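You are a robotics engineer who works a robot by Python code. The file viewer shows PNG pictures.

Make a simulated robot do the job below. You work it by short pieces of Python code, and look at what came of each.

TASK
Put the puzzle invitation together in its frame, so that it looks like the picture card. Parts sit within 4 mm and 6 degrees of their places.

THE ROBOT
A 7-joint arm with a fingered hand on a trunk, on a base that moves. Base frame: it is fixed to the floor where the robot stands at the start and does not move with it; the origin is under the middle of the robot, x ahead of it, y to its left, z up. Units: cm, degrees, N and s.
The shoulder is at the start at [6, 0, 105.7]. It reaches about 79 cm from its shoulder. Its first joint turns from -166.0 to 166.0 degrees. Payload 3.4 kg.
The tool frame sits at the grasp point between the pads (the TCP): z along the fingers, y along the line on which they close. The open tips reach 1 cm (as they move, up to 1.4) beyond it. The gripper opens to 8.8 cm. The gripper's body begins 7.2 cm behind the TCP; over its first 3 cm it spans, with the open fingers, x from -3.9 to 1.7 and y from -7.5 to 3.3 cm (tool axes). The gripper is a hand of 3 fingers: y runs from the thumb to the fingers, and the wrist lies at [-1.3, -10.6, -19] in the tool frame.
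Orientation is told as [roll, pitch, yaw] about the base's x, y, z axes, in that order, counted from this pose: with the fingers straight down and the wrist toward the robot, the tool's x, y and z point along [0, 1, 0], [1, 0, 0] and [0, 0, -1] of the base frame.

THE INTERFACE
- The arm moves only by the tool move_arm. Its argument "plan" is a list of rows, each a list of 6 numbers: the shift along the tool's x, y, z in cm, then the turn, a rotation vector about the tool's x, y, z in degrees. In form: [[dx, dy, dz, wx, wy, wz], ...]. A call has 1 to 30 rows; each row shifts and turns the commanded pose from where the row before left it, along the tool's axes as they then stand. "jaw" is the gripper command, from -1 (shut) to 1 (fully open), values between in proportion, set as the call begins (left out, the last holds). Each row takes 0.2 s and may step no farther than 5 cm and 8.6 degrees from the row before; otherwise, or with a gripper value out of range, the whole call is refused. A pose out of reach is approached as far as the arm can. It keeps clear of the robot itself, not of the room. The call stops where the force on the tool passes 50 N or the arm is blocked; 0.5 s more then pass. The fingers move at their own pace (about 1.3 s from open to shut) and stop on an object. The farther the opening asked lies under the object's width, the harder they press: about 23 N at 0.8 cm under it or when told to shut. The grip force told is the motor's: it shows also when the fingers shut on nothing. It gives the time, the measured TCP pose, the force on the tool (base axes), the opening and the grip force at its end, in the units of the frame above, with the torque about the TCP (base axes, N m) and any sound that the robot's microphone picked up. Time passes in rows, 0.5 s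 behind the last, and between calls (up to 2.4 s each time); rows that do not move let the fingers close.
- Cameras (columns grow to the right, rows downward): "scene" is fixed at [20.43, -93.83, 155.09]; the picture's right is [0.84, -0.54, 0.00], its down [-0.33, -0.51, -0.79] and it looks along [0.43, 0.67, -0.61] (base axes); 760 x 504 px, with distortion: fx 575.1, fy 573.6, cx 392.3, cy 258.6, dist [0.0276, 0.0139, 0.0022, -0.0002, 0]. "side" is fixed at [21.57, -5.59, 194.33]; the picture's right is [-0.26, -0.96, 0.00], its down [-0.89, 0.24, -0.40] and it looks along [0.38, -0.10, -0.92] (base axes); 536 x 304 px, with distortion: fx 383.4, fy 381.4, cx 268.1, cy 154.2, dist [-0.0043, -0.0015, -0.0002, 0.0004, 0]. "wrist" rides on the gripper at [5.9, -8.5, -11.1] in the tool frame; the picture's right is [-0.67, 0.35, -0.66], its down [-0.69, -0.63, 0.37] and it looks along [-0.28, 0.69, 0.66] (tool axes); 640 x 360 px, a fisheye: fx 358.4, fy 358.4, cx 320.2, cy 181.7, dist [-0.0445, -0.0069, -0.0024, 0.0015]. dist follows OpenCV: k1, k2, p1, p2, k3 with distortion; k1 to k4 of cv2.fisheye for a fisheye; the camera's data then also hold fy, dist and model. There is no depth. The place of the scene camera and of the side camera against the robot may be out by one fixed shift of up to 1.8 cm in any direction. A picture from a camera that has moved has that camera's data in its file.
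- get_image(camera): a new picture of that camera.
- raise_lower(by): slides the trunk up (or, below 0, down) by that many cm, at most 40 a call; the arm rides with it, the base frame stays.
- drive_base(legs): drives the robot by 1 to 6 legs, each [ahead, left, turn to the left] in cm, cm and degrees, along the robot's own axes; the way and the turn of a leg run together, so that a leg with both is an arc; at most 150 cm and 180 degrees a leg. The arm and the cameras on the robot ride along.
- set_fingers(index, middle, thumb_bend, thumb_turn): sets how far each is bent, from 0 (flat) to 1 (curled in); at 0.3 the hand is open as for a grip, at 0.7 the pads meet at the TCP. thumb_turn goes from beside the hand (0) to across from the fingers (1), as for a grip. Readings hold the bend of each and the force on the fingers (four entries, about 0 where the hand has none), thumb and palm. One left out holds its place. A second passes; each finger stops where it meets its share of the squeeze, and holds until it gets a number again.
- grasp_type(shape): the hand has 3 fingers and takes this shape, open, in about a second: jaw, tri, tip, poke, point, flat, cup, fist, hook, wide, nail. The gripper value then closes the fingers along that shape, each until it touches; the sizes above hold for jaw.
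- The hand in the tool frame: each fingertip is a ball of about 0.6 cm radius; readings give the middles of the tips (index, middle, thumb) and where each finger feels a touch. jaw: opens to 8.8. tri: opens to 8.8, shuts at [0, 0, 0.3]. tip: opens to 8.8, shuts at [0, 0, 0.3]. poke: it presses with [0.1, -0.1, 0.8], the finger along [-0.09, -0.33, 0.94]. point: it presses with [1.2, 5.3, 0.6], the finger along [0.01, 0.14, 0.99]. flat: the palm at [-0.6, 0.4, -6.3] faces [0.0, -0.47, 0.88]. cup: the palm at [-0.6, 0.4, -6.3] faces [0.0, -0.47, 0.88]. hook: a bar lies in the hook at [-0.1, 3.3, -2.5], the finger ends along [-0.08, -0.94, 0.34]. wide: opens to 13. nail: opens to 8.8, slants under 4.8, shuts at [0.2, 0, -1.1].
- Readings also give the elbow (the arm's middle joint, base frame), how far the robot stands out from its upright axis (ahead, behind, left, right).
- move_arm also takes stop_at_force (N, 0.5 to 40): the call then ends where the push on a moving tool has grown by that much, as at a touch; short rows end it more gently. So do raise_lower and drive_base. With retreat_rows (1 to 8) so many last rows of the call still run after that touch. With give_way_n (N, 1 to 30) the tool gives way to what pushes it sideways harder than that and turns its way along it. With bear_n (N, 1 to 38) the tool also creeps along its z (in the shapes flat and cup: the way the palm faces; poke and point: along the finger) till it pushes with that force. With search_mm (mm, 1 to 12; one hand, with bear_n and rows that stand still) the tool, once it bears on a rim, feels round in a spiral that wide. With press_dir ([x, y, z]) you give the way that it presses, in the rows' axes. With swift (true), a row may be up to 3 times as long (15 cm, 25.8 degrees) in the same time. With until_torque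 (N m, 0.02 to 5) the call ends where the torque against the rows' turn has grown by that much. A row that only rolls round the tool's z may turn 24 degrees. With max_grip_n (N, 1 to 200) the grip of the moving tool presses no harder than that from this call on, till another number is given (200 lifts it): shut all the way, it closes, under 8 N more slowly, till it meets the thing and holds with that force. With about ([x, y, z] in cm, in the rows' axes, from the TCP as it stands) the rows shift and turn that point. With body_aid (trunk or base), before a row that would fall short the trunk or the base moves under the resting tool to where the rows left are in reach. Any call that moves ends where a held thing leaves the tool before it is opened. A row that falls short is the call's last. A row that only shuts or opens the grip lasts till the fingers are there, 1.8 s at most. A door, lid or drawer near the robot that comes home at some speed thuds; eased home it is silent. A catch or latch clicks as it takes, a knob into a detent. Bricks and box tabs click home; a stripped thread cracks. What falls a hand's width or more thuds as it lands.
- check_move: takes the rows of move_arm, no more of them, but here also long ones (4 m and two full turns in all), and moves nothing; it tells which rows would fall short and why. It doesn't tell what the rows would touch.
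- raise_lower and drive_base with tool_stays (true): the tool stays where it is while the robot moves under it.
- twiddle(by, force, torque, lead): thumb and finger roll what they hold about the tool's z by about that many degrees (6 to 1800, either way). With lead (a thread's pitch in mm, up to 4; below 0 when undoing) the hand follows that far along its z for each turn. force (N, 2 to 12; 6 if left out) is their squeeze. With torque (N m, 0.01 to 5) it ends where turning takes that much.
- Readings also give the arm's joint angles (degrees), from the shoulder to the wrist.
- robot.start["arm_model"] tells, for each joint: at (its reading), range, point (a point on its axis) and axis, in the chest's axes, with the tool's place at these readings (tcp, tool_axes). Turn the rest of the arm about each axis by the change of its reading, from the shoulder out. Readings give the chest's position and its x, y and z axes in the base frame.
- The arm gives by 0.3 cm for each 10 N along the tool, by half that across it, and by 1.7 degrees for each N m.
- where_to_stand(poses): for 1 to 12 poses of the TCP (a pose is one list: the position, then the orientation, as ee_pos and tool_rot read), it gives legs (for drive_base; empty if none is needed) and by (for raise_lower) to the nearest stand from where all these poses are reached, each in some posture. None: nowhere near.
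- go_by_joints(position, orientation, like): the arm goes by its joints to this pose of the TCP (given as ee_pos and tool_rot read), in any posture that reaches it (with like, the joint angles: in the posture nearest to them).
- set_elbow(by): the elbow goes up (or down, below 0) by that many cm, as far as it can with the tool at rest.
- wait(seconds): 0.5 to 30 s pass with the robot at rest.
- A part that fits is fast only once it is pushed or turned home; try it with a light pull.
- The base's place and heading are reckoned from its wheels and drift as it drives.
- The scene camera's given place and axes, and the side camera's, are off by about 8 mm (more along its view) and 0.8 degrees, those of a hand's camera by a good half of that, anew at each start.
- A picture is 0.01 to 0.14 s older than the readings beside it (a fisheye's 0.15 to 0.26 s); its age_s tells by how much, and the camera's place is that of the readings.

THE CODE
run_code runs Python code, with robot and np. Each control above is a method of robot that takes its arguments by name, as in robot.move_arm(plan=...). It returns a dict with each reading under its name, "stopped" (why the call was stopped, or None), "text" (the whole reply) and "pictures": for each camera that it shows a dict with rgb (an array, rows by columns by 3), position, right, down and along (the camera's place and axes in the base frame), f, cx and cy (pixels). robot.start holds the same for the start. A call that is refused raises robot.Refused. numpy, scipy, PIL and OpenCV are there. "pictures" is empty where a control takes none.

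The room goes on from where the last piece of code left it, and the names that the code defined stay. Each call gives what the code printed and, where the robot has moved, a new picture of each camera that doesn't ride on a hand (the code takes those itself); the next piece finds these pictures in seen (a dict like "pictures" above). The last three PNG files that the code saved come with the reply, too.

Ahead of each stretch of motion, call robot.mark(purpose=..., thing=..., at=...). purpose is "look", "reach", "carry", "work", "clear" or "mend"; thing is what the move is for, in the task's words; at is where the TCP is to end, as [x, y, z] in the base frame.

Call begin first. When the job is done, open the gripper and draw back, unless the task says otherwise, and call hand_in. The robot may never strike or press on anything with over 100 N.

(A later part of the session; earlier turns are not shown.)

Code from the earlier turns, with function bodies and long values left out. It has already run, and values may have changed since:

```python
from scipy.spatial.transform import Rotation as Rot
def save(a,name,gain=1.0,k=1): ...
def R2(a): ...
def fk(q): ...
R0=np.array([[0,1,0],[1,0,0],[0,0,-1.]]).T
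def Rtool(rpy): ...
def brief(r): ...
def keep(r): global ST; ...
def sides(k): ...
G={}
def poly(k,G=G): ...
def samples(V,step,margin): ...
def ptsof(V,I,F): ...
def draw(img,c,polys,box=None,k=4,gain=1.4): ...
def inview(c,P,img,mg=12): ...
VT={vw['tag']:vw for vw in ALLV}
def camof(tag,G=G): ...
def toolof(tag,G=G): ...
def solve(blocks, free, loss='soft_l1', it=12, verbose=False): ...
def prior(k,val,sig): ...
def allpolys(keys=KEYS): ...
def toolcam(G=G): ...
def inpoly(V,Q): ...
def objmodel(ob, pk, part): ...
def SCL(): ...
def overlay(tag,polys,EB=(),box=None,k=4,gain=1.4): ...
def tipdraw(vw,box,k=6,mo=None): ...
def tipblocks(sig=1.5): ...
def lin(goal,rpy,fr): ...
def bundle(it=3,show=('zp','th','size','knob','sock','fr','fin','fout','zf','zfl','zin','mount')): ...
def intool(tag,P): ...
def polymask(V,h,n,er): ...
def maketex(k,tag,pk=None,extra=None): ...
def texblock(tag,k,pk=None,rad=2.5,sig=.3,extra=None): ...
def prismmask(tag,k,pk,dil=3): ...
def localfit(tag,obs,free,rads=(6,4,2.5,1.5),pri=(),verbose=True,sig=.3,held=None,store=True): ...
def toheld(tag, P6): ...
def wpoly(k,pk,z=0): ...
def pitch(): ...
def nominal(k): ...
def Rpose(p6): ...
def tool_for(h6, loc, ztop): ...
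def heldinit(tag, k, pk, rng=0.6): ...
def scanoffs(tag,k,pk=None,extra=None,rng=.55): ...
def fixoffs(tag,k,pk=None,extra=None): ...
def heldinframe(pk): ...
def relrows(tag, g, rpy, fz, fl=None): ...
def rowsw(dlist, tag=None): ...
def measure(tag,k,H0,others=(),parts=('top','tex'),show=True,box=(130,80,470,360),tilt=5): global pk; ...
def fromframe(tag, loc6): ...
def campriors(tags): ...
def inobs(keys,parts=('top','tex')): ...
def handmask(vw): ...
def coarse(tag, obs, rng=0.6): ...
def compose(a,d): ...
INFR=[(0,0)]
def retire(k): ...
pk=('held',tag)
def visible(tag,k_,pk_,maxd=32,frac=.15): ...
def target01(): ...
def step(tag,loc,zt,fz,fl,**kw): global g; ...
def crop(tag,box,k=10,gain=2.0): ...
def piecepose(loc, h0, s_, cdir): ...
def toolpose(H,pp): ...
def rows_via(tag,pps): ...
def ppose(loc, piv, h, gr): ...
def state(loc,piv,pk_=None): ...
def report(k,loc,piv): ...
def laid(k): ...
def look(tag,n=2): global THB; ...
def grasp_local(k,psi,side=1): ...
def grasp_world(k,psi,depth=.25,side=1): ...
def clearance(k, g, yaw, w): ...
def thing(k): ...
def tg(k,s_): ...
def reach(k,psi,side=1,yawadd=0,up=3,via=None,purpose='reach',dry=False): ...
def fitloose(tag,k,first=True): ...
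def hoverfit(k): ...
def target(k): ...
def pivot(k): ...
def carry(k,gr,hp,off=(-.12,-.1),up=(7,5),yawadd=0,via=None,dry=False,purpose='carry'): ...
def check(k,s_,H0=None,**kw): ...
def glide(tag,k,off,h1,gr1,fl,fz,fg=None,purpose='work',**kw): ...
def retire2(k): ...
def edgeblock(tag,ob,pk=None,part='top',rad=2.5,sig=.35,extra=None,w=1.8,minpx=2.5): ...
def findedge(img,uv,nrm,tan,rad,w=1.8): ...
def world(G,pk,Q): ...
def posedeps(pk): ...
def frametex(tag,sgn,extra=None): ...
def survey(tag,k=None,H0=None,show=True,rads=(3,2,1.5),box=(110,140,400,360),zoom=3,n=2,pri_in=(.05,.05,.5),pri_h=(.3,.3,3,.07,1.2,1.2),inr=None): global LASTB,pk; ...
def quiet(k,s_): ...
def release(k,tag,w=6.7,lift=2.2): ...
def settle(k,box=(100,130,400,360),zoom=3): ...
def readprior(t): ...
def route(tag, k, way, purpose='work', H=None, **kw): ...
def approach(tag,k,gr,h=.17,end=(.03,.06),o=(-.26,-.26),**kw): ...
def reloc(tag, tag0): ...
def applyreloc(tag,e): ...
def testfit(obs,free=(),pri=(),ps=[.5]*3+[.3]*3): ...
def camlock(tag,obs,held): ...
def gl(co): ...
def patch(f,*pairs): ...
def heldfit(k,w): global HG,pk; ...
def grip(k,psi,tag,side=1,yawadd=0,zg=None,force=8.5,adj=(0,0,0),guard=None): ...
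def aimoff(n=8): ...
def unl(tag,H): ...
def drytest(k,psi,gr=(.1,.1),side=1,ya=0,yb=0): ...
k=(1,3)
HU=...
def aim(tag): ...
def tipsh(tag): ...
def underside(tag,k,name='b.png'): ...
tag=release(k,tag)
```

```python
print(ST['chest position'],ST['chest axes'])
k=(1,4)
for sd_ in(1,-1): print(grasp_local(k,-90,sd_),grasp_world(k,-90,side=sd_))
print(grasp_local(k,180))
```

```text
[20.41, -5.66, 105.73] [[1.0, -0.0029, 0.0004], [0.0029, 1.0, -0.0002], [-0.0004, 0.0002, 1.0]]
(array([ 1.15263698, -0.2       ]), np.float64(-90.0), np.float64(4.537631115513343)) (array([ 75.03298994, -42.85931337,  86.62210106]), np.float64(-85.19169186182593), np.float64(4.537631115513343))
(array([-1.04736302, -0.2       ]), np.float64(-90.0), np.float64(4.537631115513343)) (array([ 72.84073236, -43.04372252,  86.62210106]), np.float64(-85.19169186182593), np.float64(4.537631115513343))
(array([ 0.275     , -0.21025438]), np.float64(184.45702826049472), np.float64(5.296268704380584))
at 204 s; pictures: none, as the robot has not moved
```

```python
from scipy.optimize import least_squares
def fkw(q):
    p,R,pts=fk(q); C=np.array(ST['chest axes']).T; c=np.array(ST['chest position']); return C@p+c,C@R,pts@C.T+c
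def ik(p,R,like):
    def f(q):
        a,b,_=fkw(q); return np.r_[a-p,Rot.from_matrix(b@R.T).as_rotvec(degrees=True)*.3,(q-like)*.003]
    return least_squares(f,np.array(like,float)).x
q0=np.array(ST['joint angles']); print(np.round(fkw(q0)[0],1),ST['ee_pos'])
g_,yaw_,w_=grasp_world(k,-90); 
for dz in(2.6,6):
    q1=ik(g_+[0,0,dz],Rtool([0,0,yaw_]),np.array([22,55,-20,68,-10,35,55.])); print(np.round(q1,1))
    for t in np.linspace(0,1,11):
        p,R,pts=fkw(q0+(q1-q0)*t); tips=p+np.array(ST['fingertips'])@R.T; cam=p+R@[5.9,-8.5,-11.1]
        print(round(t,1),np.round(p,1),np.round(Rot.from_matrix(R@R0.T).as_euler('xyz',degrees=True)),'tips',tips[:,2].min().round(1),'cam',np.round(cam,0))
```

```text
[ 63.2 -23.6  90. ] [63.11, -23.71, 90.14]
[ 16.9  59.  -25.7  56.6 -12.4  46.8  65.2]
0.0 [ 63.2 -23.6  90. ] [ 0.  0. -0.] tips 89.6 cam [ 55. -18. 101.]
0.1 [ 66.6 -28.7  91. ] [ -3.  -4. -11.] tips 90.5 cam [ 59. -21. 101.]
0.2 [ 69.  -33.5  92.1] [ -6.  -8. -21.] tips 91.3 cam [ 62. -23. 101.]
0.3 [ 70.6 -37.8  93. ] [ -7. -12. -31.] tips 91.9 cam [ 65. -26. 101.]
0.4 [ 71.5 -41.5  93.6] [ -7. -14. -41.] tips 92.4 cam [ 68. -29. 102.]
0.5 [ 71.9 -44.2  93.9] [ -7. -15. -51.] tips 92.6 cam [ 71. -31. 102.]
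0.6 [ 72.2 -45.9  93.7] [ -5. -15. -60.] tips 92.4 cam [ 73. -33. 102.]
0.7 [ 72.5 -46.6  93.1] [ -4. -13. -68.] tips 91.9 cam [ 75. -34. 102.]
0.8 [ 73.  -46.4  92.1] [ -2. -10. -75.] tips 91.2 cam [ 77. -35. 101.]
0.9 [ 73.8 -45.1  90.8] [ -1.  -6. -81.] tips 90.1 cam [ 78. -35. 101.]
1.0 [ 75.  -42.9  89.2] [  0.  -0. -85.] tips 88.9 cam [ 80. -34. 100.]
[ 17.4  56.  -25.2  55.1 -12.5  50.6  63.1]
0.0 [ 63.2 -23.6  90. ] [ 0.  0. -0.] tips 89.6 cam [ 55. -18. 101.]
0.1 [ 66.7 -28.9  91.4] [ -4.  -5. -11.] tips 90.8 cam [ 59. -21. 101.]
0.2 [ 69.2 -33.9  92.8] [ -7.  -9. -21.] tips 91.9 cam [ 62. -24. 102.]
0.3 [ 70.7 -38.4  94.1] [ -8. -13. -31.] tips 93.0 cam [ 66. -27. 102.]
0.4 [ 71.5 -42.1  95.1] [ -8. -15. -41.] tips 93.8 cam [ 68. -29. 103.]
0.5 [ 71.9 -44.8  95.8] [ -8. -17. -51.] tips 94.4 cam [ 71. -32. 103.]
0.6 [ 72.  -46.5  95.9] [ -6. -16. -61.] tips 94.6 cam [ 73. -33. 104.]
0.7 [ 72.3 -47.1  95.6] [ -4. -14. -69.] tips 94.4 cam [ 75. -35. 104.]
0.8 [ 72.9 -46.7  94.9] [ -2. -11. -76.] tips 93.9 cam [ 77. -35. 104.]
0.9 [ 73.8 -45.3  93.9] [ -1.  -6. -82.] tips 93.2 cam [ 78. -35. 104.]
1.0 [ 75.  -42.9  92.6] [  0.  -0. -85.] tips 92.3 cam [ 80. -34. 104.]
at 204 s; pictures: none, as the robot has not moved
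```

```python
h_=g_+[0,0,2.7]; q1=ik(h_,Rtool([0,0,yaw_]),np.array([22,55,-20,68,-10,35,55.]))
robot.mark(purpose='reach',thing=thing(k),at=h_.tolist())
r=keep(robot.go_by_joints(position=h_.tolist(),orientation=[0,0,float(yaw_)],like=q1.tolist())); brief(r)
tag=hoverfit(k)
```

```text
t 206.1 pos [75.07, -42.83, 89.33] rot [-0.1, -0.1, -85.0] F [0.2, 0.5, -0.3] T [-0.01, 0.02, 0.02] w 6.83 g 0.0 stop None
   q [17.3, 59.1, -24.8, 56.1, -13.4, 47.2, 65.5] tips [[0.51, 4.02, 0.18], [-0.91, 3.9, 0.3], [-0.11, -4.05, 0.26]] ff [0.1, 0.1, 0.0, 0.0, 0.1, 0.1]
coarse [ 3.92 -0.    0.1 ]
offsets {('h', 0, 4): (0.21, 0.21, 2.79)}
rms 0.5587427192880604 n 305 it 3
cam [-0.01  0.06 -0.09 -0.05 -0.02 -0.11] piece [ 73.87 -42.76   4.83] with [(1, 4), (3, 0), (3, 3)]
tex 95
at 206 s; pictures: scene, side, a.png
```

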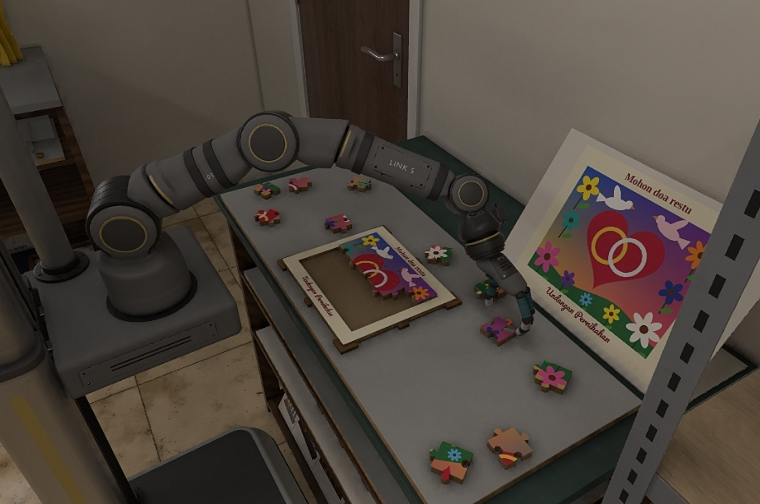

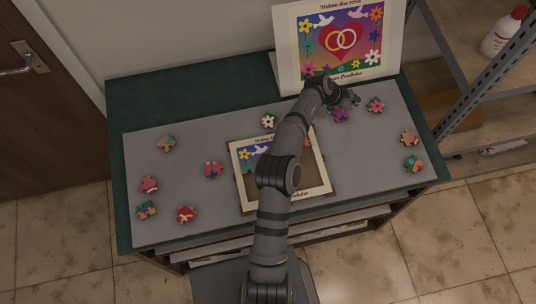

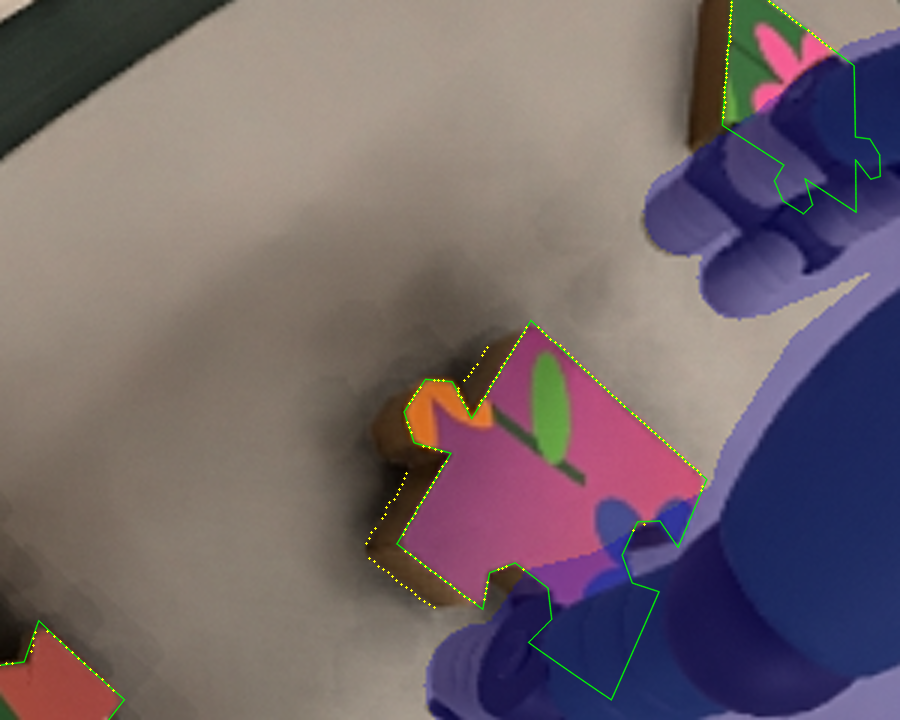

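```python
ok=grip(k,-90,tag,side=1,adj=(.22,0,0),zg=86.68); print(ok)
def tipsinpiece(tag,pk_):
    R,p=toolof(tag); t_=p+np.array(VT[tag]['st']['fingertips'])@R.T; O=world(G,pk_,np.array([[0,0,0.],[1,0,0],[0,1,0],[0,0,1]])); return np.round((t_-O[0])@(O[1:]-O[0]).T,2)
print(tipsinpiece(pk[1],pk))
```

```text
t 207.5 pos [75.32, -42.95, 86.67] rot [0.1, 0.2, -85.5] F [0.3, -0.1, -0.8] T [-0.01, -0.02, -0.01] w 6.83 g 0.1 stop None
   q [17.7, 62.6, -24.6, 54.8, -13.0, 45.6, 67.2] tips [[0.51, 4.02, 0.18], [-0.91, 3.9, 0.3], [-0.11, -4.05, 0.26]] ff [0.0, 0.0, 0.1, 0.1, 0.0, 0.0]
to go [-0.061  0.002 -0.01 ]
t 210.1 pos [75.19, -42.94, 86.6] rot [0.2, 0.2, -85.5] F [0.0, 0.9, -0.3] T [-0.01, 0.0, 0.02] w 3.88 g 8.4 stop None
   q [17.6, 62.2, -24.7, 55.4, -13.0, 45.4, 67.2] tips [[0.5, 2.37, 0.42], [-0.97, 2.41, 0.38], [-0.01, -2.95, 0.31]] ff [5.4, 3.3, 0.1, 0.0, 8.8, 0.2]
held [-0.31 -1.3  90.24 -0.06 -0.37 -0.03] depth [0.36 0.32 0.25] score 112
True
[[ 1.78 -2.69 -0.37]
 [ 0.31 -2.72 -0.33]
 [ 1.3   2.63 -0.23]]
at 210 s; pictures: scene, side, a.png
```

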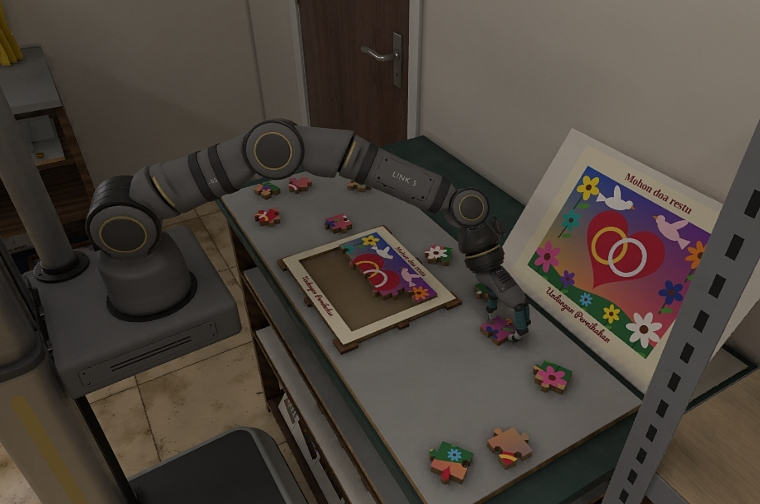

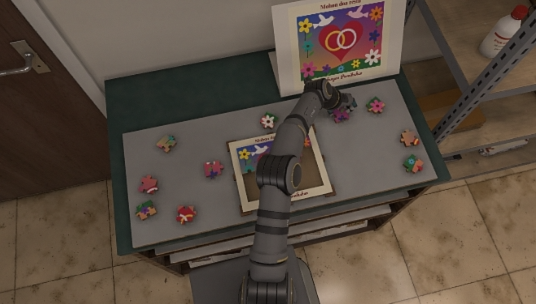

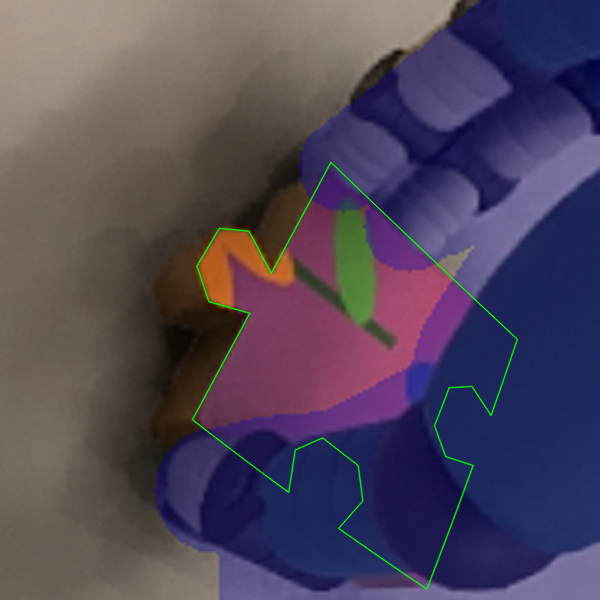

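```python
g1=[.07,.08]
ok=carry(k,g1,.85,off=(-.25,-.25),up=(6,5))
if ok: tag=check(k,'c',H0=HG,box=(0,0,640,360),zoom=2); HU=G[pk].copy(); aim(tag); print(target(k)-nominal(k),tipsh(tag))
```

```text
to [ 64.33 -28.62  89.1 ] [  4.   5. -92.] rows 11 2.01
t 212.4 pos [64.61, -28.81, 89.18] rot [3.7, 4.7, -91.6] F [-0.1, 1.2, 0.2] T [0.0, 0.02, 0.01] w 3.87 g 8.7 stop None
   q [-10.3, 29.6, -36.6, 109.5, -22.0, 33.8, 89.4] tips [[0.58, 2.24, 0.42], [-0.97, 2.41, 0.38], [-0.01, -2.95, 0.31]] ff [5.3, 3.2, 0.0, 0.0, 8.5, 0.0]
c14_0 lock 347 cam [ 0.01  0.03  0.   -0.01  0.01  0.05] fr moved [ 0.002 -0.007 -0.003]
  (0, 3) [0.05 0.11 0.24]*  (0, 4) [0.06 0.15 0.29]*
  held [ -0.4   -1.27  89.57  -0.35   1.08 -10.72] sd [0.015 0.011 0.096 0.021] score 117 [('top', 53), ('tex', 73), ('bot', 27)]
  off [ 0.248 -0.325 -1.407] h 0.783 slope [0.25  0.105] corners TR,TL,BL,BR [ 0.74  1.2   0.13 -0.33]
  aim-actual [-0.34  0.15  0.25]
[-0.00502785  0.12704186  0.00991982] [1.41 1.33 1.91]
at 212 s; pictures: scene, side, a.png
```

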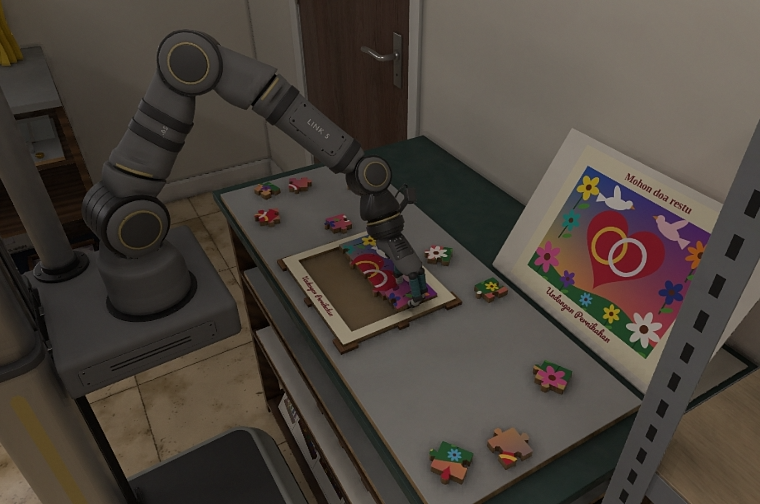

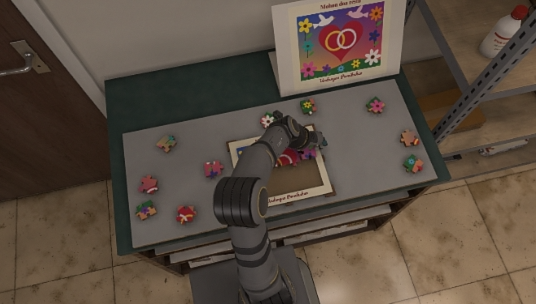

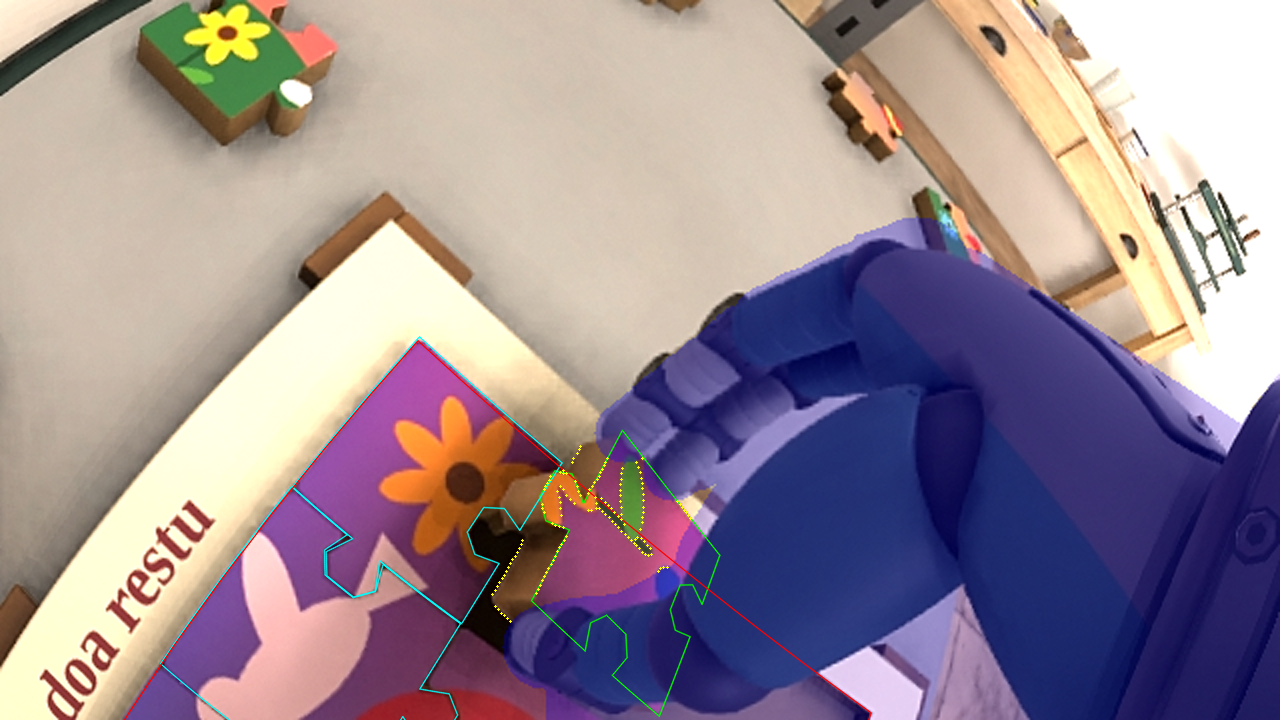

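```python
patch(route,("H=None,**kw","H=None,a0=(0,0,0),**kw"),("start=(p,R)","start=(p+np.array(a0),R)"))
a0=aim(tag)-[.03,.02,0]
r=route(tag,k,[(-.1,-.14,.75,(.19,.09)),(-.1,-.07,.45,(.13,.07)),(-.07,-.04,.26,(.11,.07)),(-.01,-.01,.2,(.11,.07))],a0=a0*.85); tag=check(k,'d',pri_h=(.3,.3,3,.2,2,5)); aim(tag); print(tipsh(tag),tipsinpiece(tag,pk))
```

```text
aim-actual [-0.34  0.15  0.25]
t 213.9 pos [64.71, -28.39, 88.44] rot [-4.2, 3.0, -91.8] F [0.0, -0.1, -0.3] T [0.01, 0.02, 0.02] w 3.87 g 8.4 stop None
   q [-10.2, 34.6, -35.0, 103.5, -21.8, 42.1, 87.1] tips [[0.58, 2.24, 0.42], [-0.97, 2.41, 0.38], [-0.01, -2.95, 0.31]] ff [5.3, 3.4, 0.1, 0.0, 8.7, 0.0]
d14_0 lock 422 cam [ 0.   -0.03 -0.04 -0.02  0.17  0.12] fr moved [0. 0. 0.]
  (0, 3) [0.06 0.11 0.38]  (0, 4) [0.07 0.15 0.46]
  held [ -0.36  -1.29  89.66  -0.39   1.12 -10.74] sd [0.017 0.013 0.098 0.023] score 116 [('top', 54), ('tex', 73), ('bot', 10)]
  off [ 0.065 -0.014 -0.524] h 0.004 slope [0.11  0.072] corners TR,TL,BL,BR [-0.12  0.2  -0.28 -0.6 ]
  aim-actual [-0.12  0.02  0.17]
[0.67 0.82 1.1 ] [[ 1.85 -2.6  -0.33]
 [ 0.34 -2.77  0.01]
 [ 1.25  2.59 -0.2 ]]
at 214 s; pictures: scene, side, a.png
```

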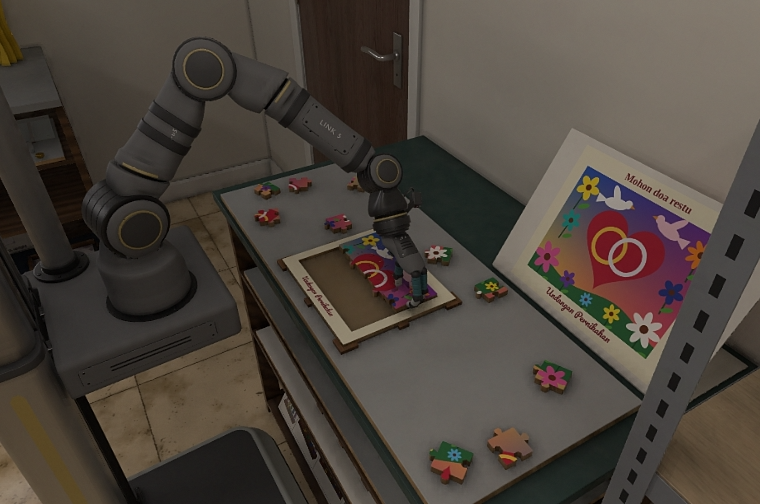

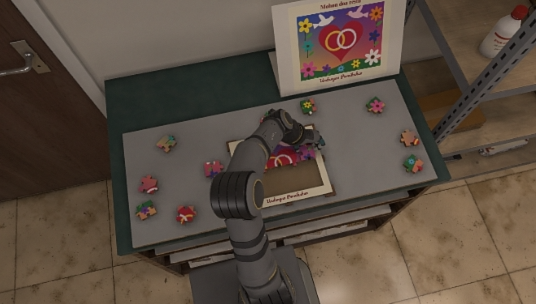

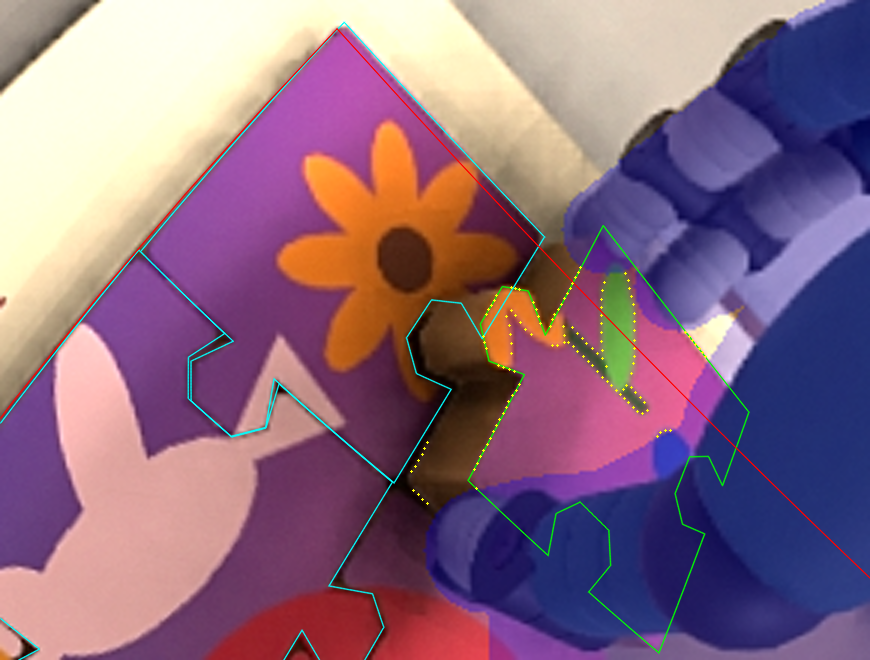

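```python
r=glide(tag,k,(.04,-.0),-.26,(.04,.06),[.5,1,1],[.35,.7,1],[.3,.65,1],stop_at_force=3.5); tag=check(k,'f',pri_h=(.3,.3,3,.2,2,5)); print(tipsh(tag)); underside(tag,k)
```

```text
t 215.3 pos [64.7, -28.32, 88.32] rot [-8.3, 2.4, -91.4] F [0.8, 0.0, 0.3] T [-0.01, -0.04, 0.01] w 3.87 g 8.4 stop None
   q [-9.8, 36.9, -34.2, 100.4, -21.7, 46.2, 85.2] tips [[0.58, 2.24, 0.42], [-0.97, 2.41, 0.38], [-0.01, -2.95, 0.31]] ff [5.4, 3.4, 0.1, 0.1, 8.7, 0.0]
f14_0 lock 377 cam [-0.02  0.02 -0.05  0.11  0.25  0.06] fr moved [0. 0. 0.]
  (0, 3) [0.05 0.11 0.24]  (0, 4) [0.02 0.15 0.17]*
  held [ -0.35  -1.3   89.58  -0.43   1.02 -10.85] sd [0.022 0.017 0.102 0.029] score 110 [('top', 55), ('tex', 73)]
  off [-0.048  0.044 -0.033] h -0.135 slope [0.04  0.061] corners TR,TL,BL,BR [-0.32 -0.05 -0.22 -0.5 ]
[0.53 0.79 0.95]
at 215 s; pictures: scene, side, a.png, b.png
```

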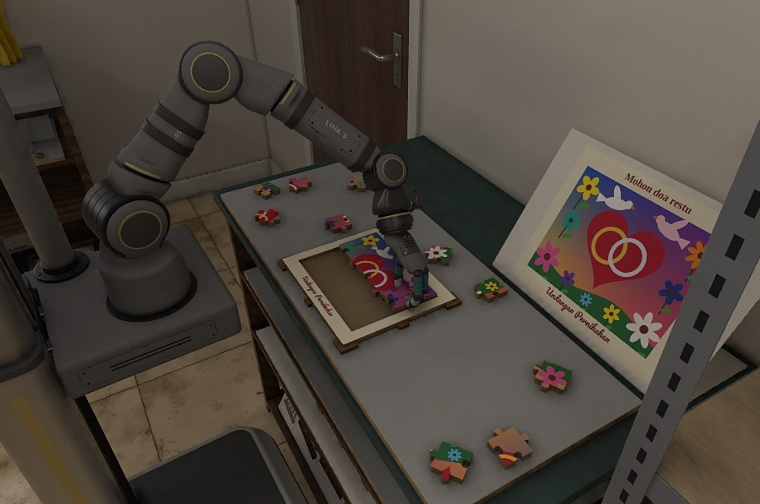

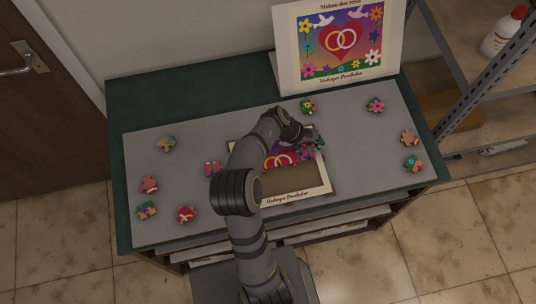

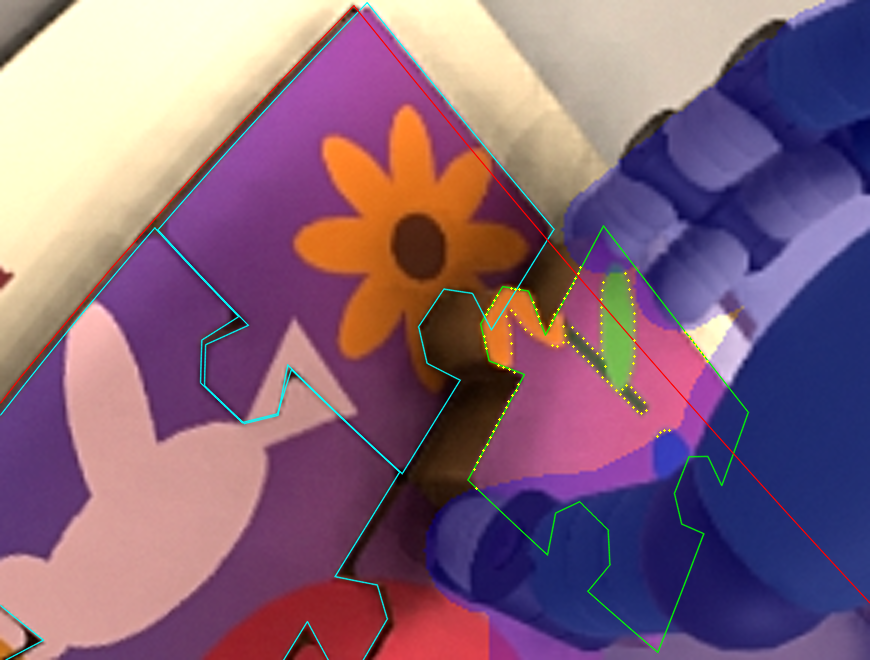

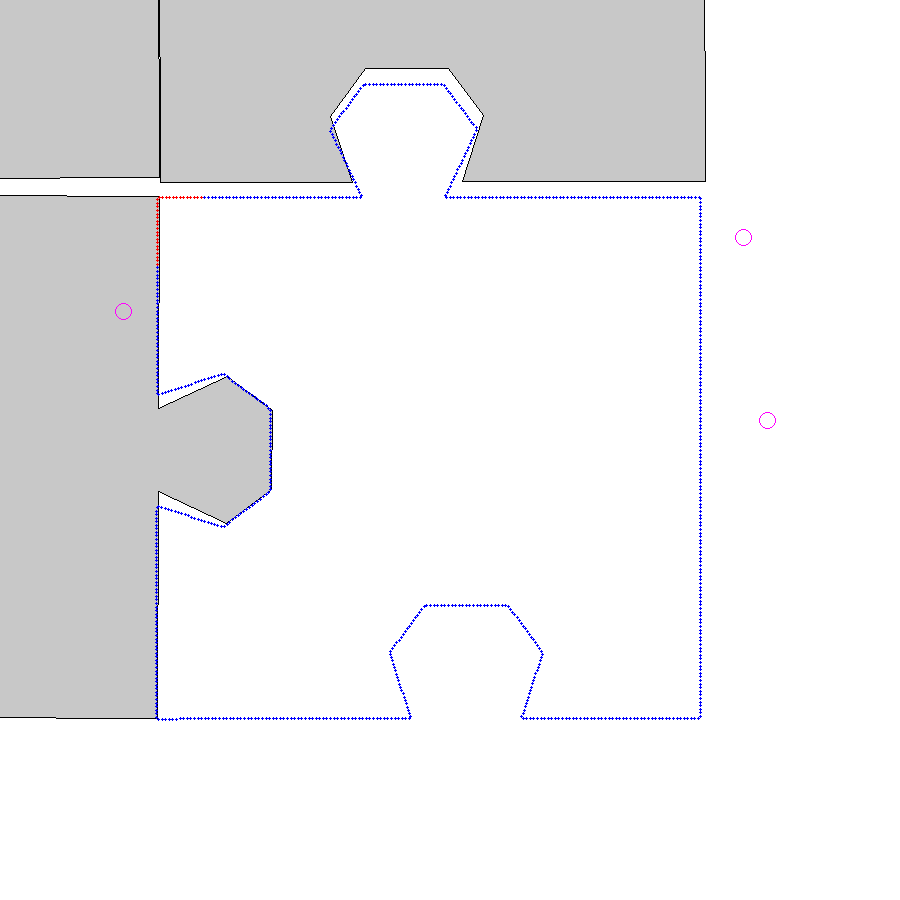

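```python
tag=release(k,tag,w=6.0)
print(sides((2,0)))
drytest((2,0),90,side=1); drytest((2,0),90,side=-1); drytest((2,0),180,ya=-360,yb=-360); drytest((2,0),180); drytest((2,0),-90);  print(G[2,0],G['v',2,0],G['h',1,0],G['h',2,0])
```

```text
t 218.1 pos [64.61, -28.42, 90.53] rot [0.2, -0.1, -91.2] F [-0.4, -0.2, 0.4] T [-0.01, -0.02, 0.01] w 6.06 g 0.1 stop None
   q [-15.9, 30.5, -39.8, 108.3, -26.8, 38.7, 93.1] tips [[0.49, 3.58, 0.4], [-0.85, 3.64, 0.32], [-0.06, -3.68, 0.35]] ff [0.1, 0.0, 0.1, 0.0, 0.1, 0.0]
r14_0 lock 549 cam [-0.01 -0.05 -0.09 -0.15 -0.02  0.05] fr moved [ 0.001 -0.001 -0.003]
  (0, 3) [0.06 0.11 0.24]  (0, 4) [ 0.03  0.17 -0.04]  (1, 3) [-0.01  0.16 -0.25]*
  held [-0.6  -1.17 88.94 -3.27  0.31  0.31] sd [0.026 0.02  0.203 0.05 ] score 108 [('top', 43), ('tex', 80)]
  top corners over laid level [-0.03 -0.03 -0.02 -0.02] off nominal [ 0.03  0.16 -0.34]
  LAID
r14_0 lock 680 cam [-0.   -0.05 -0.09 -0.18  0.01  0.03] fr moved [ 0.001  0.    -0.001]
  (0, 3) [0.07 0.12 0.22]  (0, 4) [ 0.03  0.17 -0.05]  (1, 3) [ 0.01  0.16 -0.24]  (1, 4) [ 0.04  0.18 -0.35]
[('T', (1, 0), (0, 1), 1, ('h', 1, 0)), ('L', (0, 1), (-1, 0), 0, ('v', 2, -1)), ('B', (-1, 0), (0, -1), -1, ('h', 2, 0)), ('R', (0, -1), (1, 0), -1, ('v', 2, 0))]
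(2, 0) 90 yaws -91 38 88 room [10.96 12.16  8.98] every row is in reach
(2, 0) 90 yaws -91 38 88 room [12.8  14.06  9.96] every row is in reach
(2, 0) 180 yaws -91 -229 -179 room [ 7.02  7.55 13.39] would fall short: row 5, 6, 7, 8, 9, 10, 11, 12, 13, 14 (row 5: joint 6, 7 at its end (1 is at the shoulder); short by 1.9 cm and 6.0 degrees; another posture of the arm reaches the last pose; with body_aid the robot looks for a place from which the rows are in reach)
(2, 0) 180 yaws -91 131 181 room [ 7.02  7.55 13.39] would fall short: row 8, 9, 10, 11 (row 8: the arm is stretched; short by 2.6 cm and 14.0 degrees; another posture of the arm reaches the last pose; with body_aid the robot looks for a place from which the rows are in reach)
(2, 0) -90 yaws -91 -142 -92 room [ 9.7   9.35 12.32] would fall short: row 7, 8, 9, 10, 11 (row 7: joint 6 at its end (1 is at the shoulder); short by 4.6 cm and 5.0 degrees; another posture of the arm reaches the last pose; with body_aid the robot looks for a place from which the rows are in reach)
[ 78.43690185  13.01573845 -51.96098137] [-0.17054046] [-0.13981313] [-0.40619205]
at 218 s; pictures: scene, side, a.png
```

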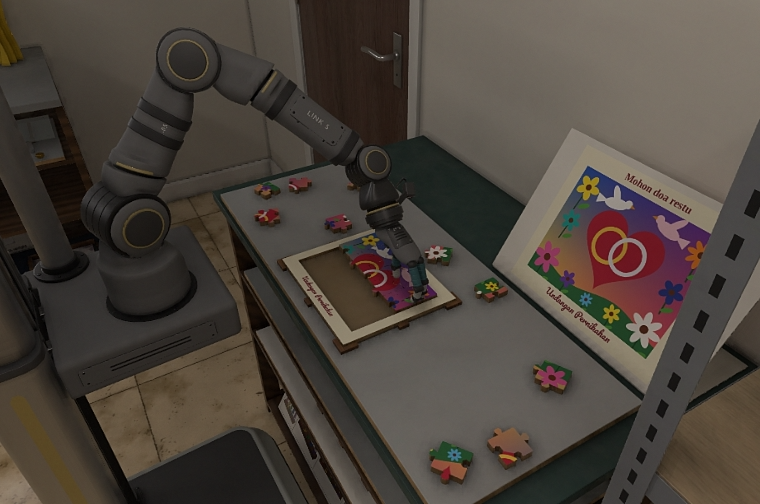

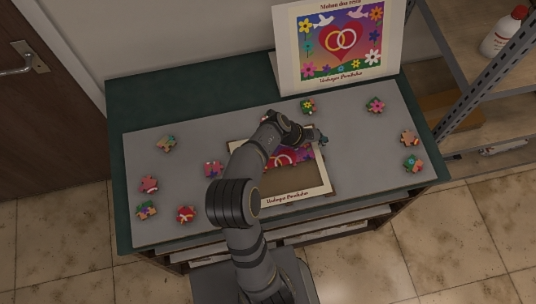

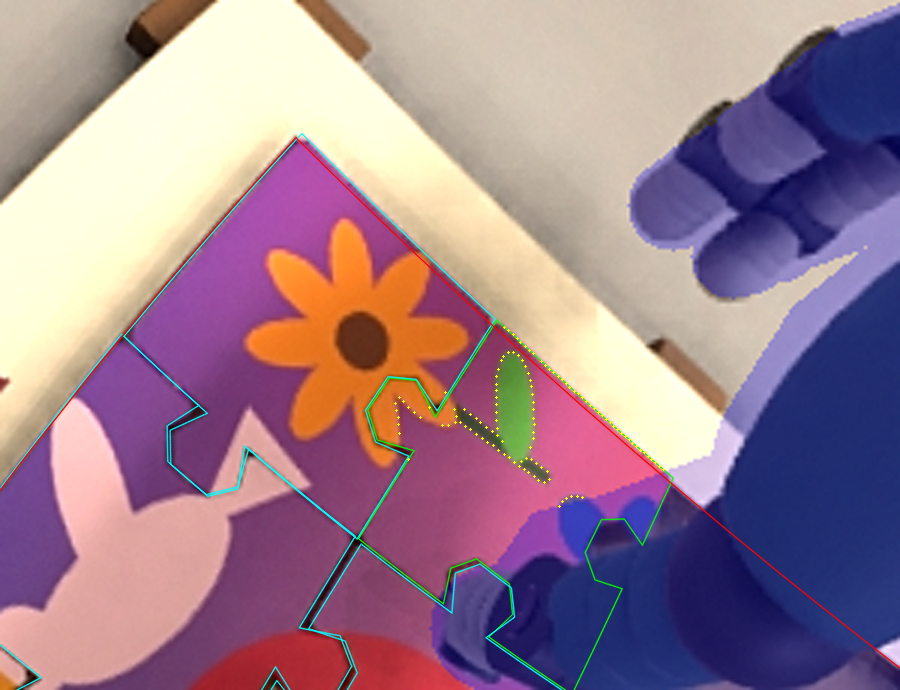

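```python
k=(2,0); print(grasp_local(k,90,-1))
ok=reach(k,90,side=-1,up=4); print(ST['elbow'])
if ok: tag=hoverfit(k)
```

```text
(array([0.92945954, 0.2       ]), np.float64(90.0), np.float64(4.537631115513343))
to [79.17 12.41 89.22] 38.0 rows 20 room [12.8  14.06  9.96]
t 222.8 pos [79.34, 12.55, 89.35] rot [-0.1, 0.0, 37.7] F [-0.2, 0.2, -0.1] T [0.01, -0.05, 0.0] w 6.06 g 0.1 stop None
   q [10.9, 44.9, 34.2, 85.8, -16.0, 21.5, -17.0] tips [[0.49, 3.58, 0.4], [-0.85, 3.64, 0.32], [-0.06, -3.68, 0.35]] ff [0.0, 0.0, 0.1, 0.0, 0.0, 0.0]
[46.79, -7.73, 122.07]
coarse [ 3.35  0.05 -0.05]
offsets {('h', 2, 0): (-0.41, -0.37, 3.81), ('v', 2, 0): (-0.17, -0.15, 2.83)}
rms 0.6731019014156883 n 184 it 3
cam [ 0.08 -0.04 -0.03  0.1  -0.12  0.  ] piece [ 78.43  13.02 -51.97] with [(2, 0)]
tex 113
at 223 s; pictures: scene, side, a.png
```

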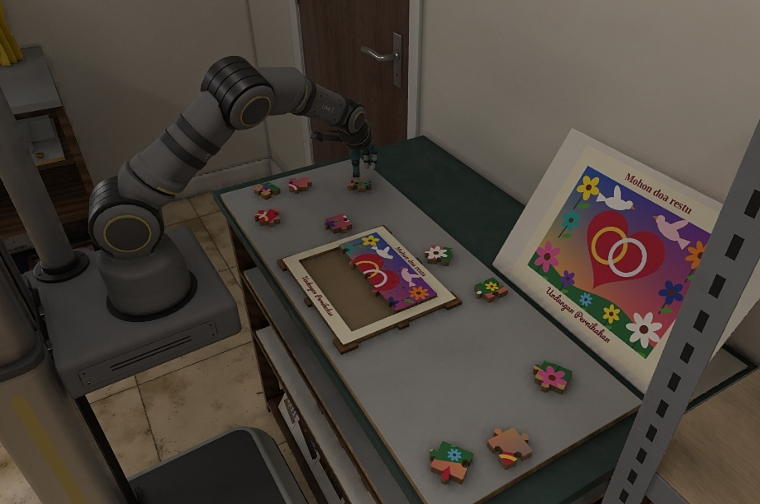

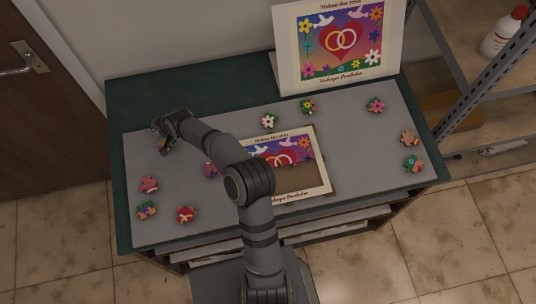

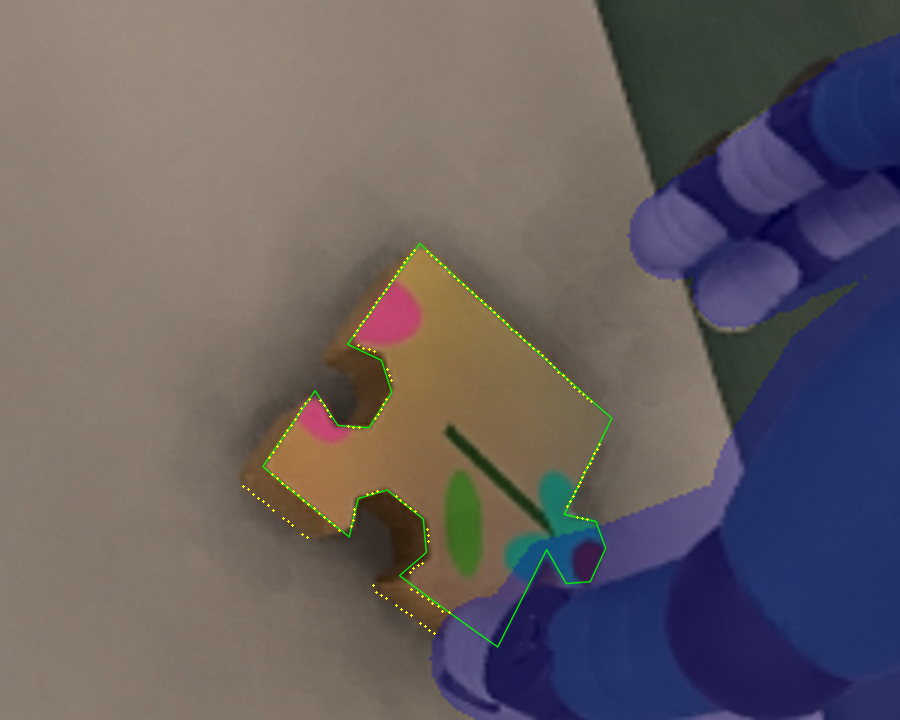

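```python
ok=grip(k,90,tag,side=-1,zg=86.64); print(ok,tipsinpiece(pk[1],pk))
if ok: ok=carry(k,[.06,.11],1.1,off=(-.25,-.25),up=(6,5))
if ok: tag=check(k,'c',H0=HG,box=(0,0,640,360),zoom=2,pri_h=(.3,.3,3,.2,2,5)); HU=G[pk].copy(); aim(tag); print(target(k)-nominal(k),tipsh(tag))
```

```text
t 224.3 pos [79.03, 12.18, 86.58] rot [-0.1, 0.0, 38.2] F [0.3, 1.2, -0.7] T [-0.02, 0.02, -0.03] w 6.06 g 0.1 stop None
   q [10.8, 47.4, 33.2, 87.4, -16.8, 17.9, -17.9] tips [[0.49, 3.58, 0.4], [-0.85, 3.64, 0.32], [-0.06, -3.68, 0.35]] ff [0.1, 0.0, 0.1, 0.0, 0.0, 0.1]
to go [ 0.013  0.173 -0.06 ]
t 226.3 pos [79.02, 12.27, 86.7] rot [-0.2, 0.0, 38.2] F [-1.0, 0.6, -0.3] T [-0.02, 0.02, 0.0] w 4.04 g 8.4 stop None
   q [10.8, 47.5, 33.3, 87.1, -16.8, 18.1, -18.0] tips [[0.42, 2.48, 0.36], [-1.04, 2.57, 0.3], [0.05, -2.88, 0.32]] ff [4.9, 2.9, 0.0, 0.0, 7.8, 0.0]
held [ -0.17   0.99 -91.95   0.02   0.18   0.13] depth [0.38 0.32 0.34] score 183
True [[ 0.49  2.66 -0.38]
 [ 1.94  2.8  -0.32]
 [ 1.04 -2.68 -0.33]]
to [60.35 -9.74 89.4 ] [-3.8 -6.  90.2] rows 13 7.72
t 229.0 pos [60.39, -9.6, 89.61] rot [-3.7, -6.1, 90.2] F [-0.6, -0.5, 0.0] T [-0.01, 0.03, 0.04] w 4.02 g 8.6 stop None
   q [85.2, 61.5, 76.5, 111.8, -19.3, 59.1, -94.8] tips [[0.42, 2.48, 0.36], [-1.04, 2.57, 0.3], [-0.04, -2.82, 0.17]] ff [4.8, 3.1, 0.0, 0.1, 8.1, 0.0]
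c20_0 lock 319 cam [-0.01 -0.09 -0.01  0.06 -0.01  0.09] fr moved [0. 0. 0.]
  (1, 0) [ 0.03  0.01 -0.19]
  held [ -0.17   0.98 -91.87   0.02  -0.25   0.27] sd [0.006 0.004 0.049 0.009] score 206 [('top', 117), ('tex', 105), ('bot', 47)]
  off [-0.226 -0.215  0.05 ] h 1.298 slope [0.056 0.106] corners TR,TL,BL,BR [1.11 1.59 1.34 0.87]
  aim-actual [ 0.01 -0.04 -0.28]
[ 0.02260697  0.02131517 -0.09718897] [2.35 2.52 2.  ]
at 229 s; pictures: scene, side, a.png
```

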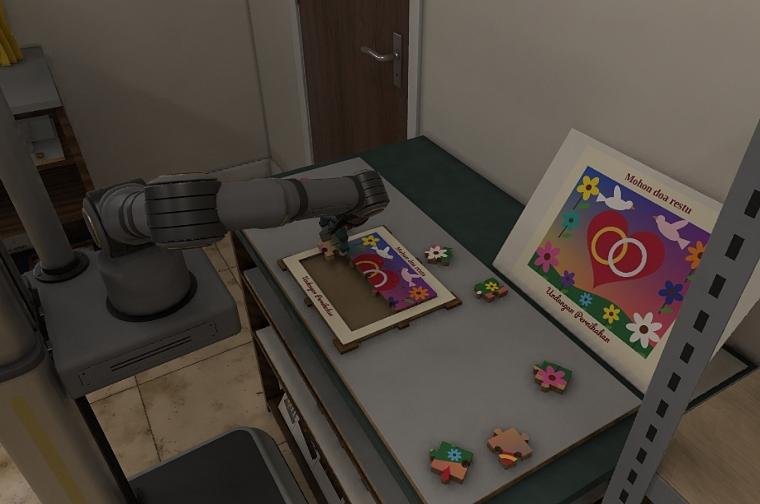

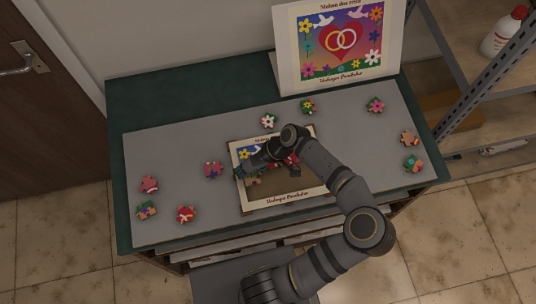

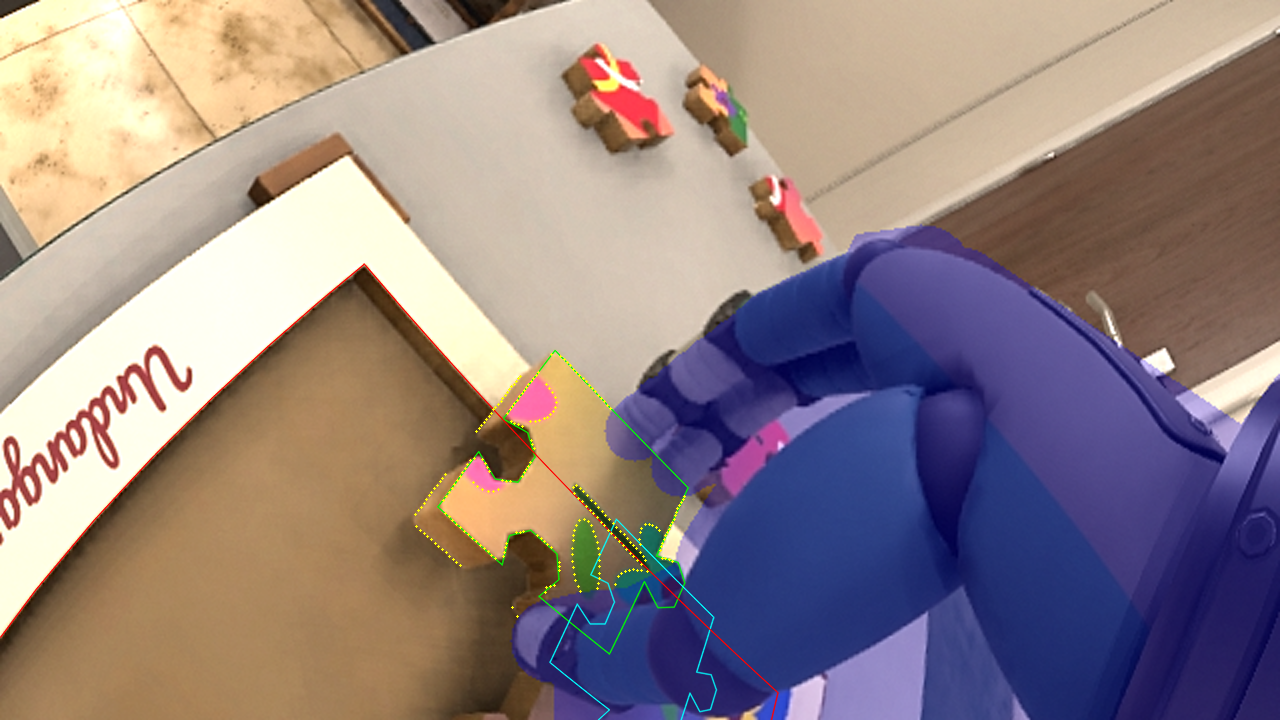

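```python
g1=[.08,.11]; a0=aim(tag)
def approach(tag,k,gr,h=.17,end=(0,0),o=(-.15,-.15),**kw):
    d,h0,g0=state(target(k),pivot(k),('held',tag)); gr=np.array(gr); o=np.array(o); end=np.array(end)
    way=[(*(d[:2]+(o-d[:2])*.6),h0+(h-h0)*.35,g0+(gr-g0)*.6),(*o,h0+(h-h0)*.75,gr),(*(o+(end-o)*.5),h+.02,gr),(*end,h,gr)]
    return route(tag,k,way,**kw)
r=approach(tag,k,g1,h=.17,end=(-.01,0),a0=a0*.6); tag=check(k,'d'); aim(tag); print(tipsh(tag))
```

```text
aim-actual [ 0.01 -0.04 -0.28]
t 230.5 pos [60.59, -9.68, 88.61] rot [-4.9, -6.4, 89.8] F [-0.5, -0.6, -0.6] T [-0.03, 0.01, 0.0] w 4.02 g 8.1 stop None
   q [85.1, 62.8, 75.2, 112.6, -20.3, 56.6, -95.8] tips [[0.42, 2.48, 0.36], [-1.04, 2.57, 0.3], [-0.04, -2.82, 0.17]] ff [4.8, 3.1, 0.0, 0.0, 7.9, 0.0]
d20_0 lock 314 cam [ 0.02 -0.02 -0.15  0.09  0.03  0.12] fr moved [0. 0. 0.]
  (1, 0) [ 0.03  0.01 -0.19]
  held [ -0.17   0.98 -91.89   0.02  -0.32   0.19] sd [0.008 0.005 0.054 0.011] score 165 [('top', 117), ('tex', 105)]
  off [ 0.001 -0.119 -0.486] h 0.141 slope [0.078 0.111] corners TR,TL,BL,BR [-0.06  0.44  0.1  -0.4 ]
  aim-actual [-0.01  0.09 -0.07]
[1.17 1.36 0.8 ]
at 231 s; pictures: scene, side, a.png
```

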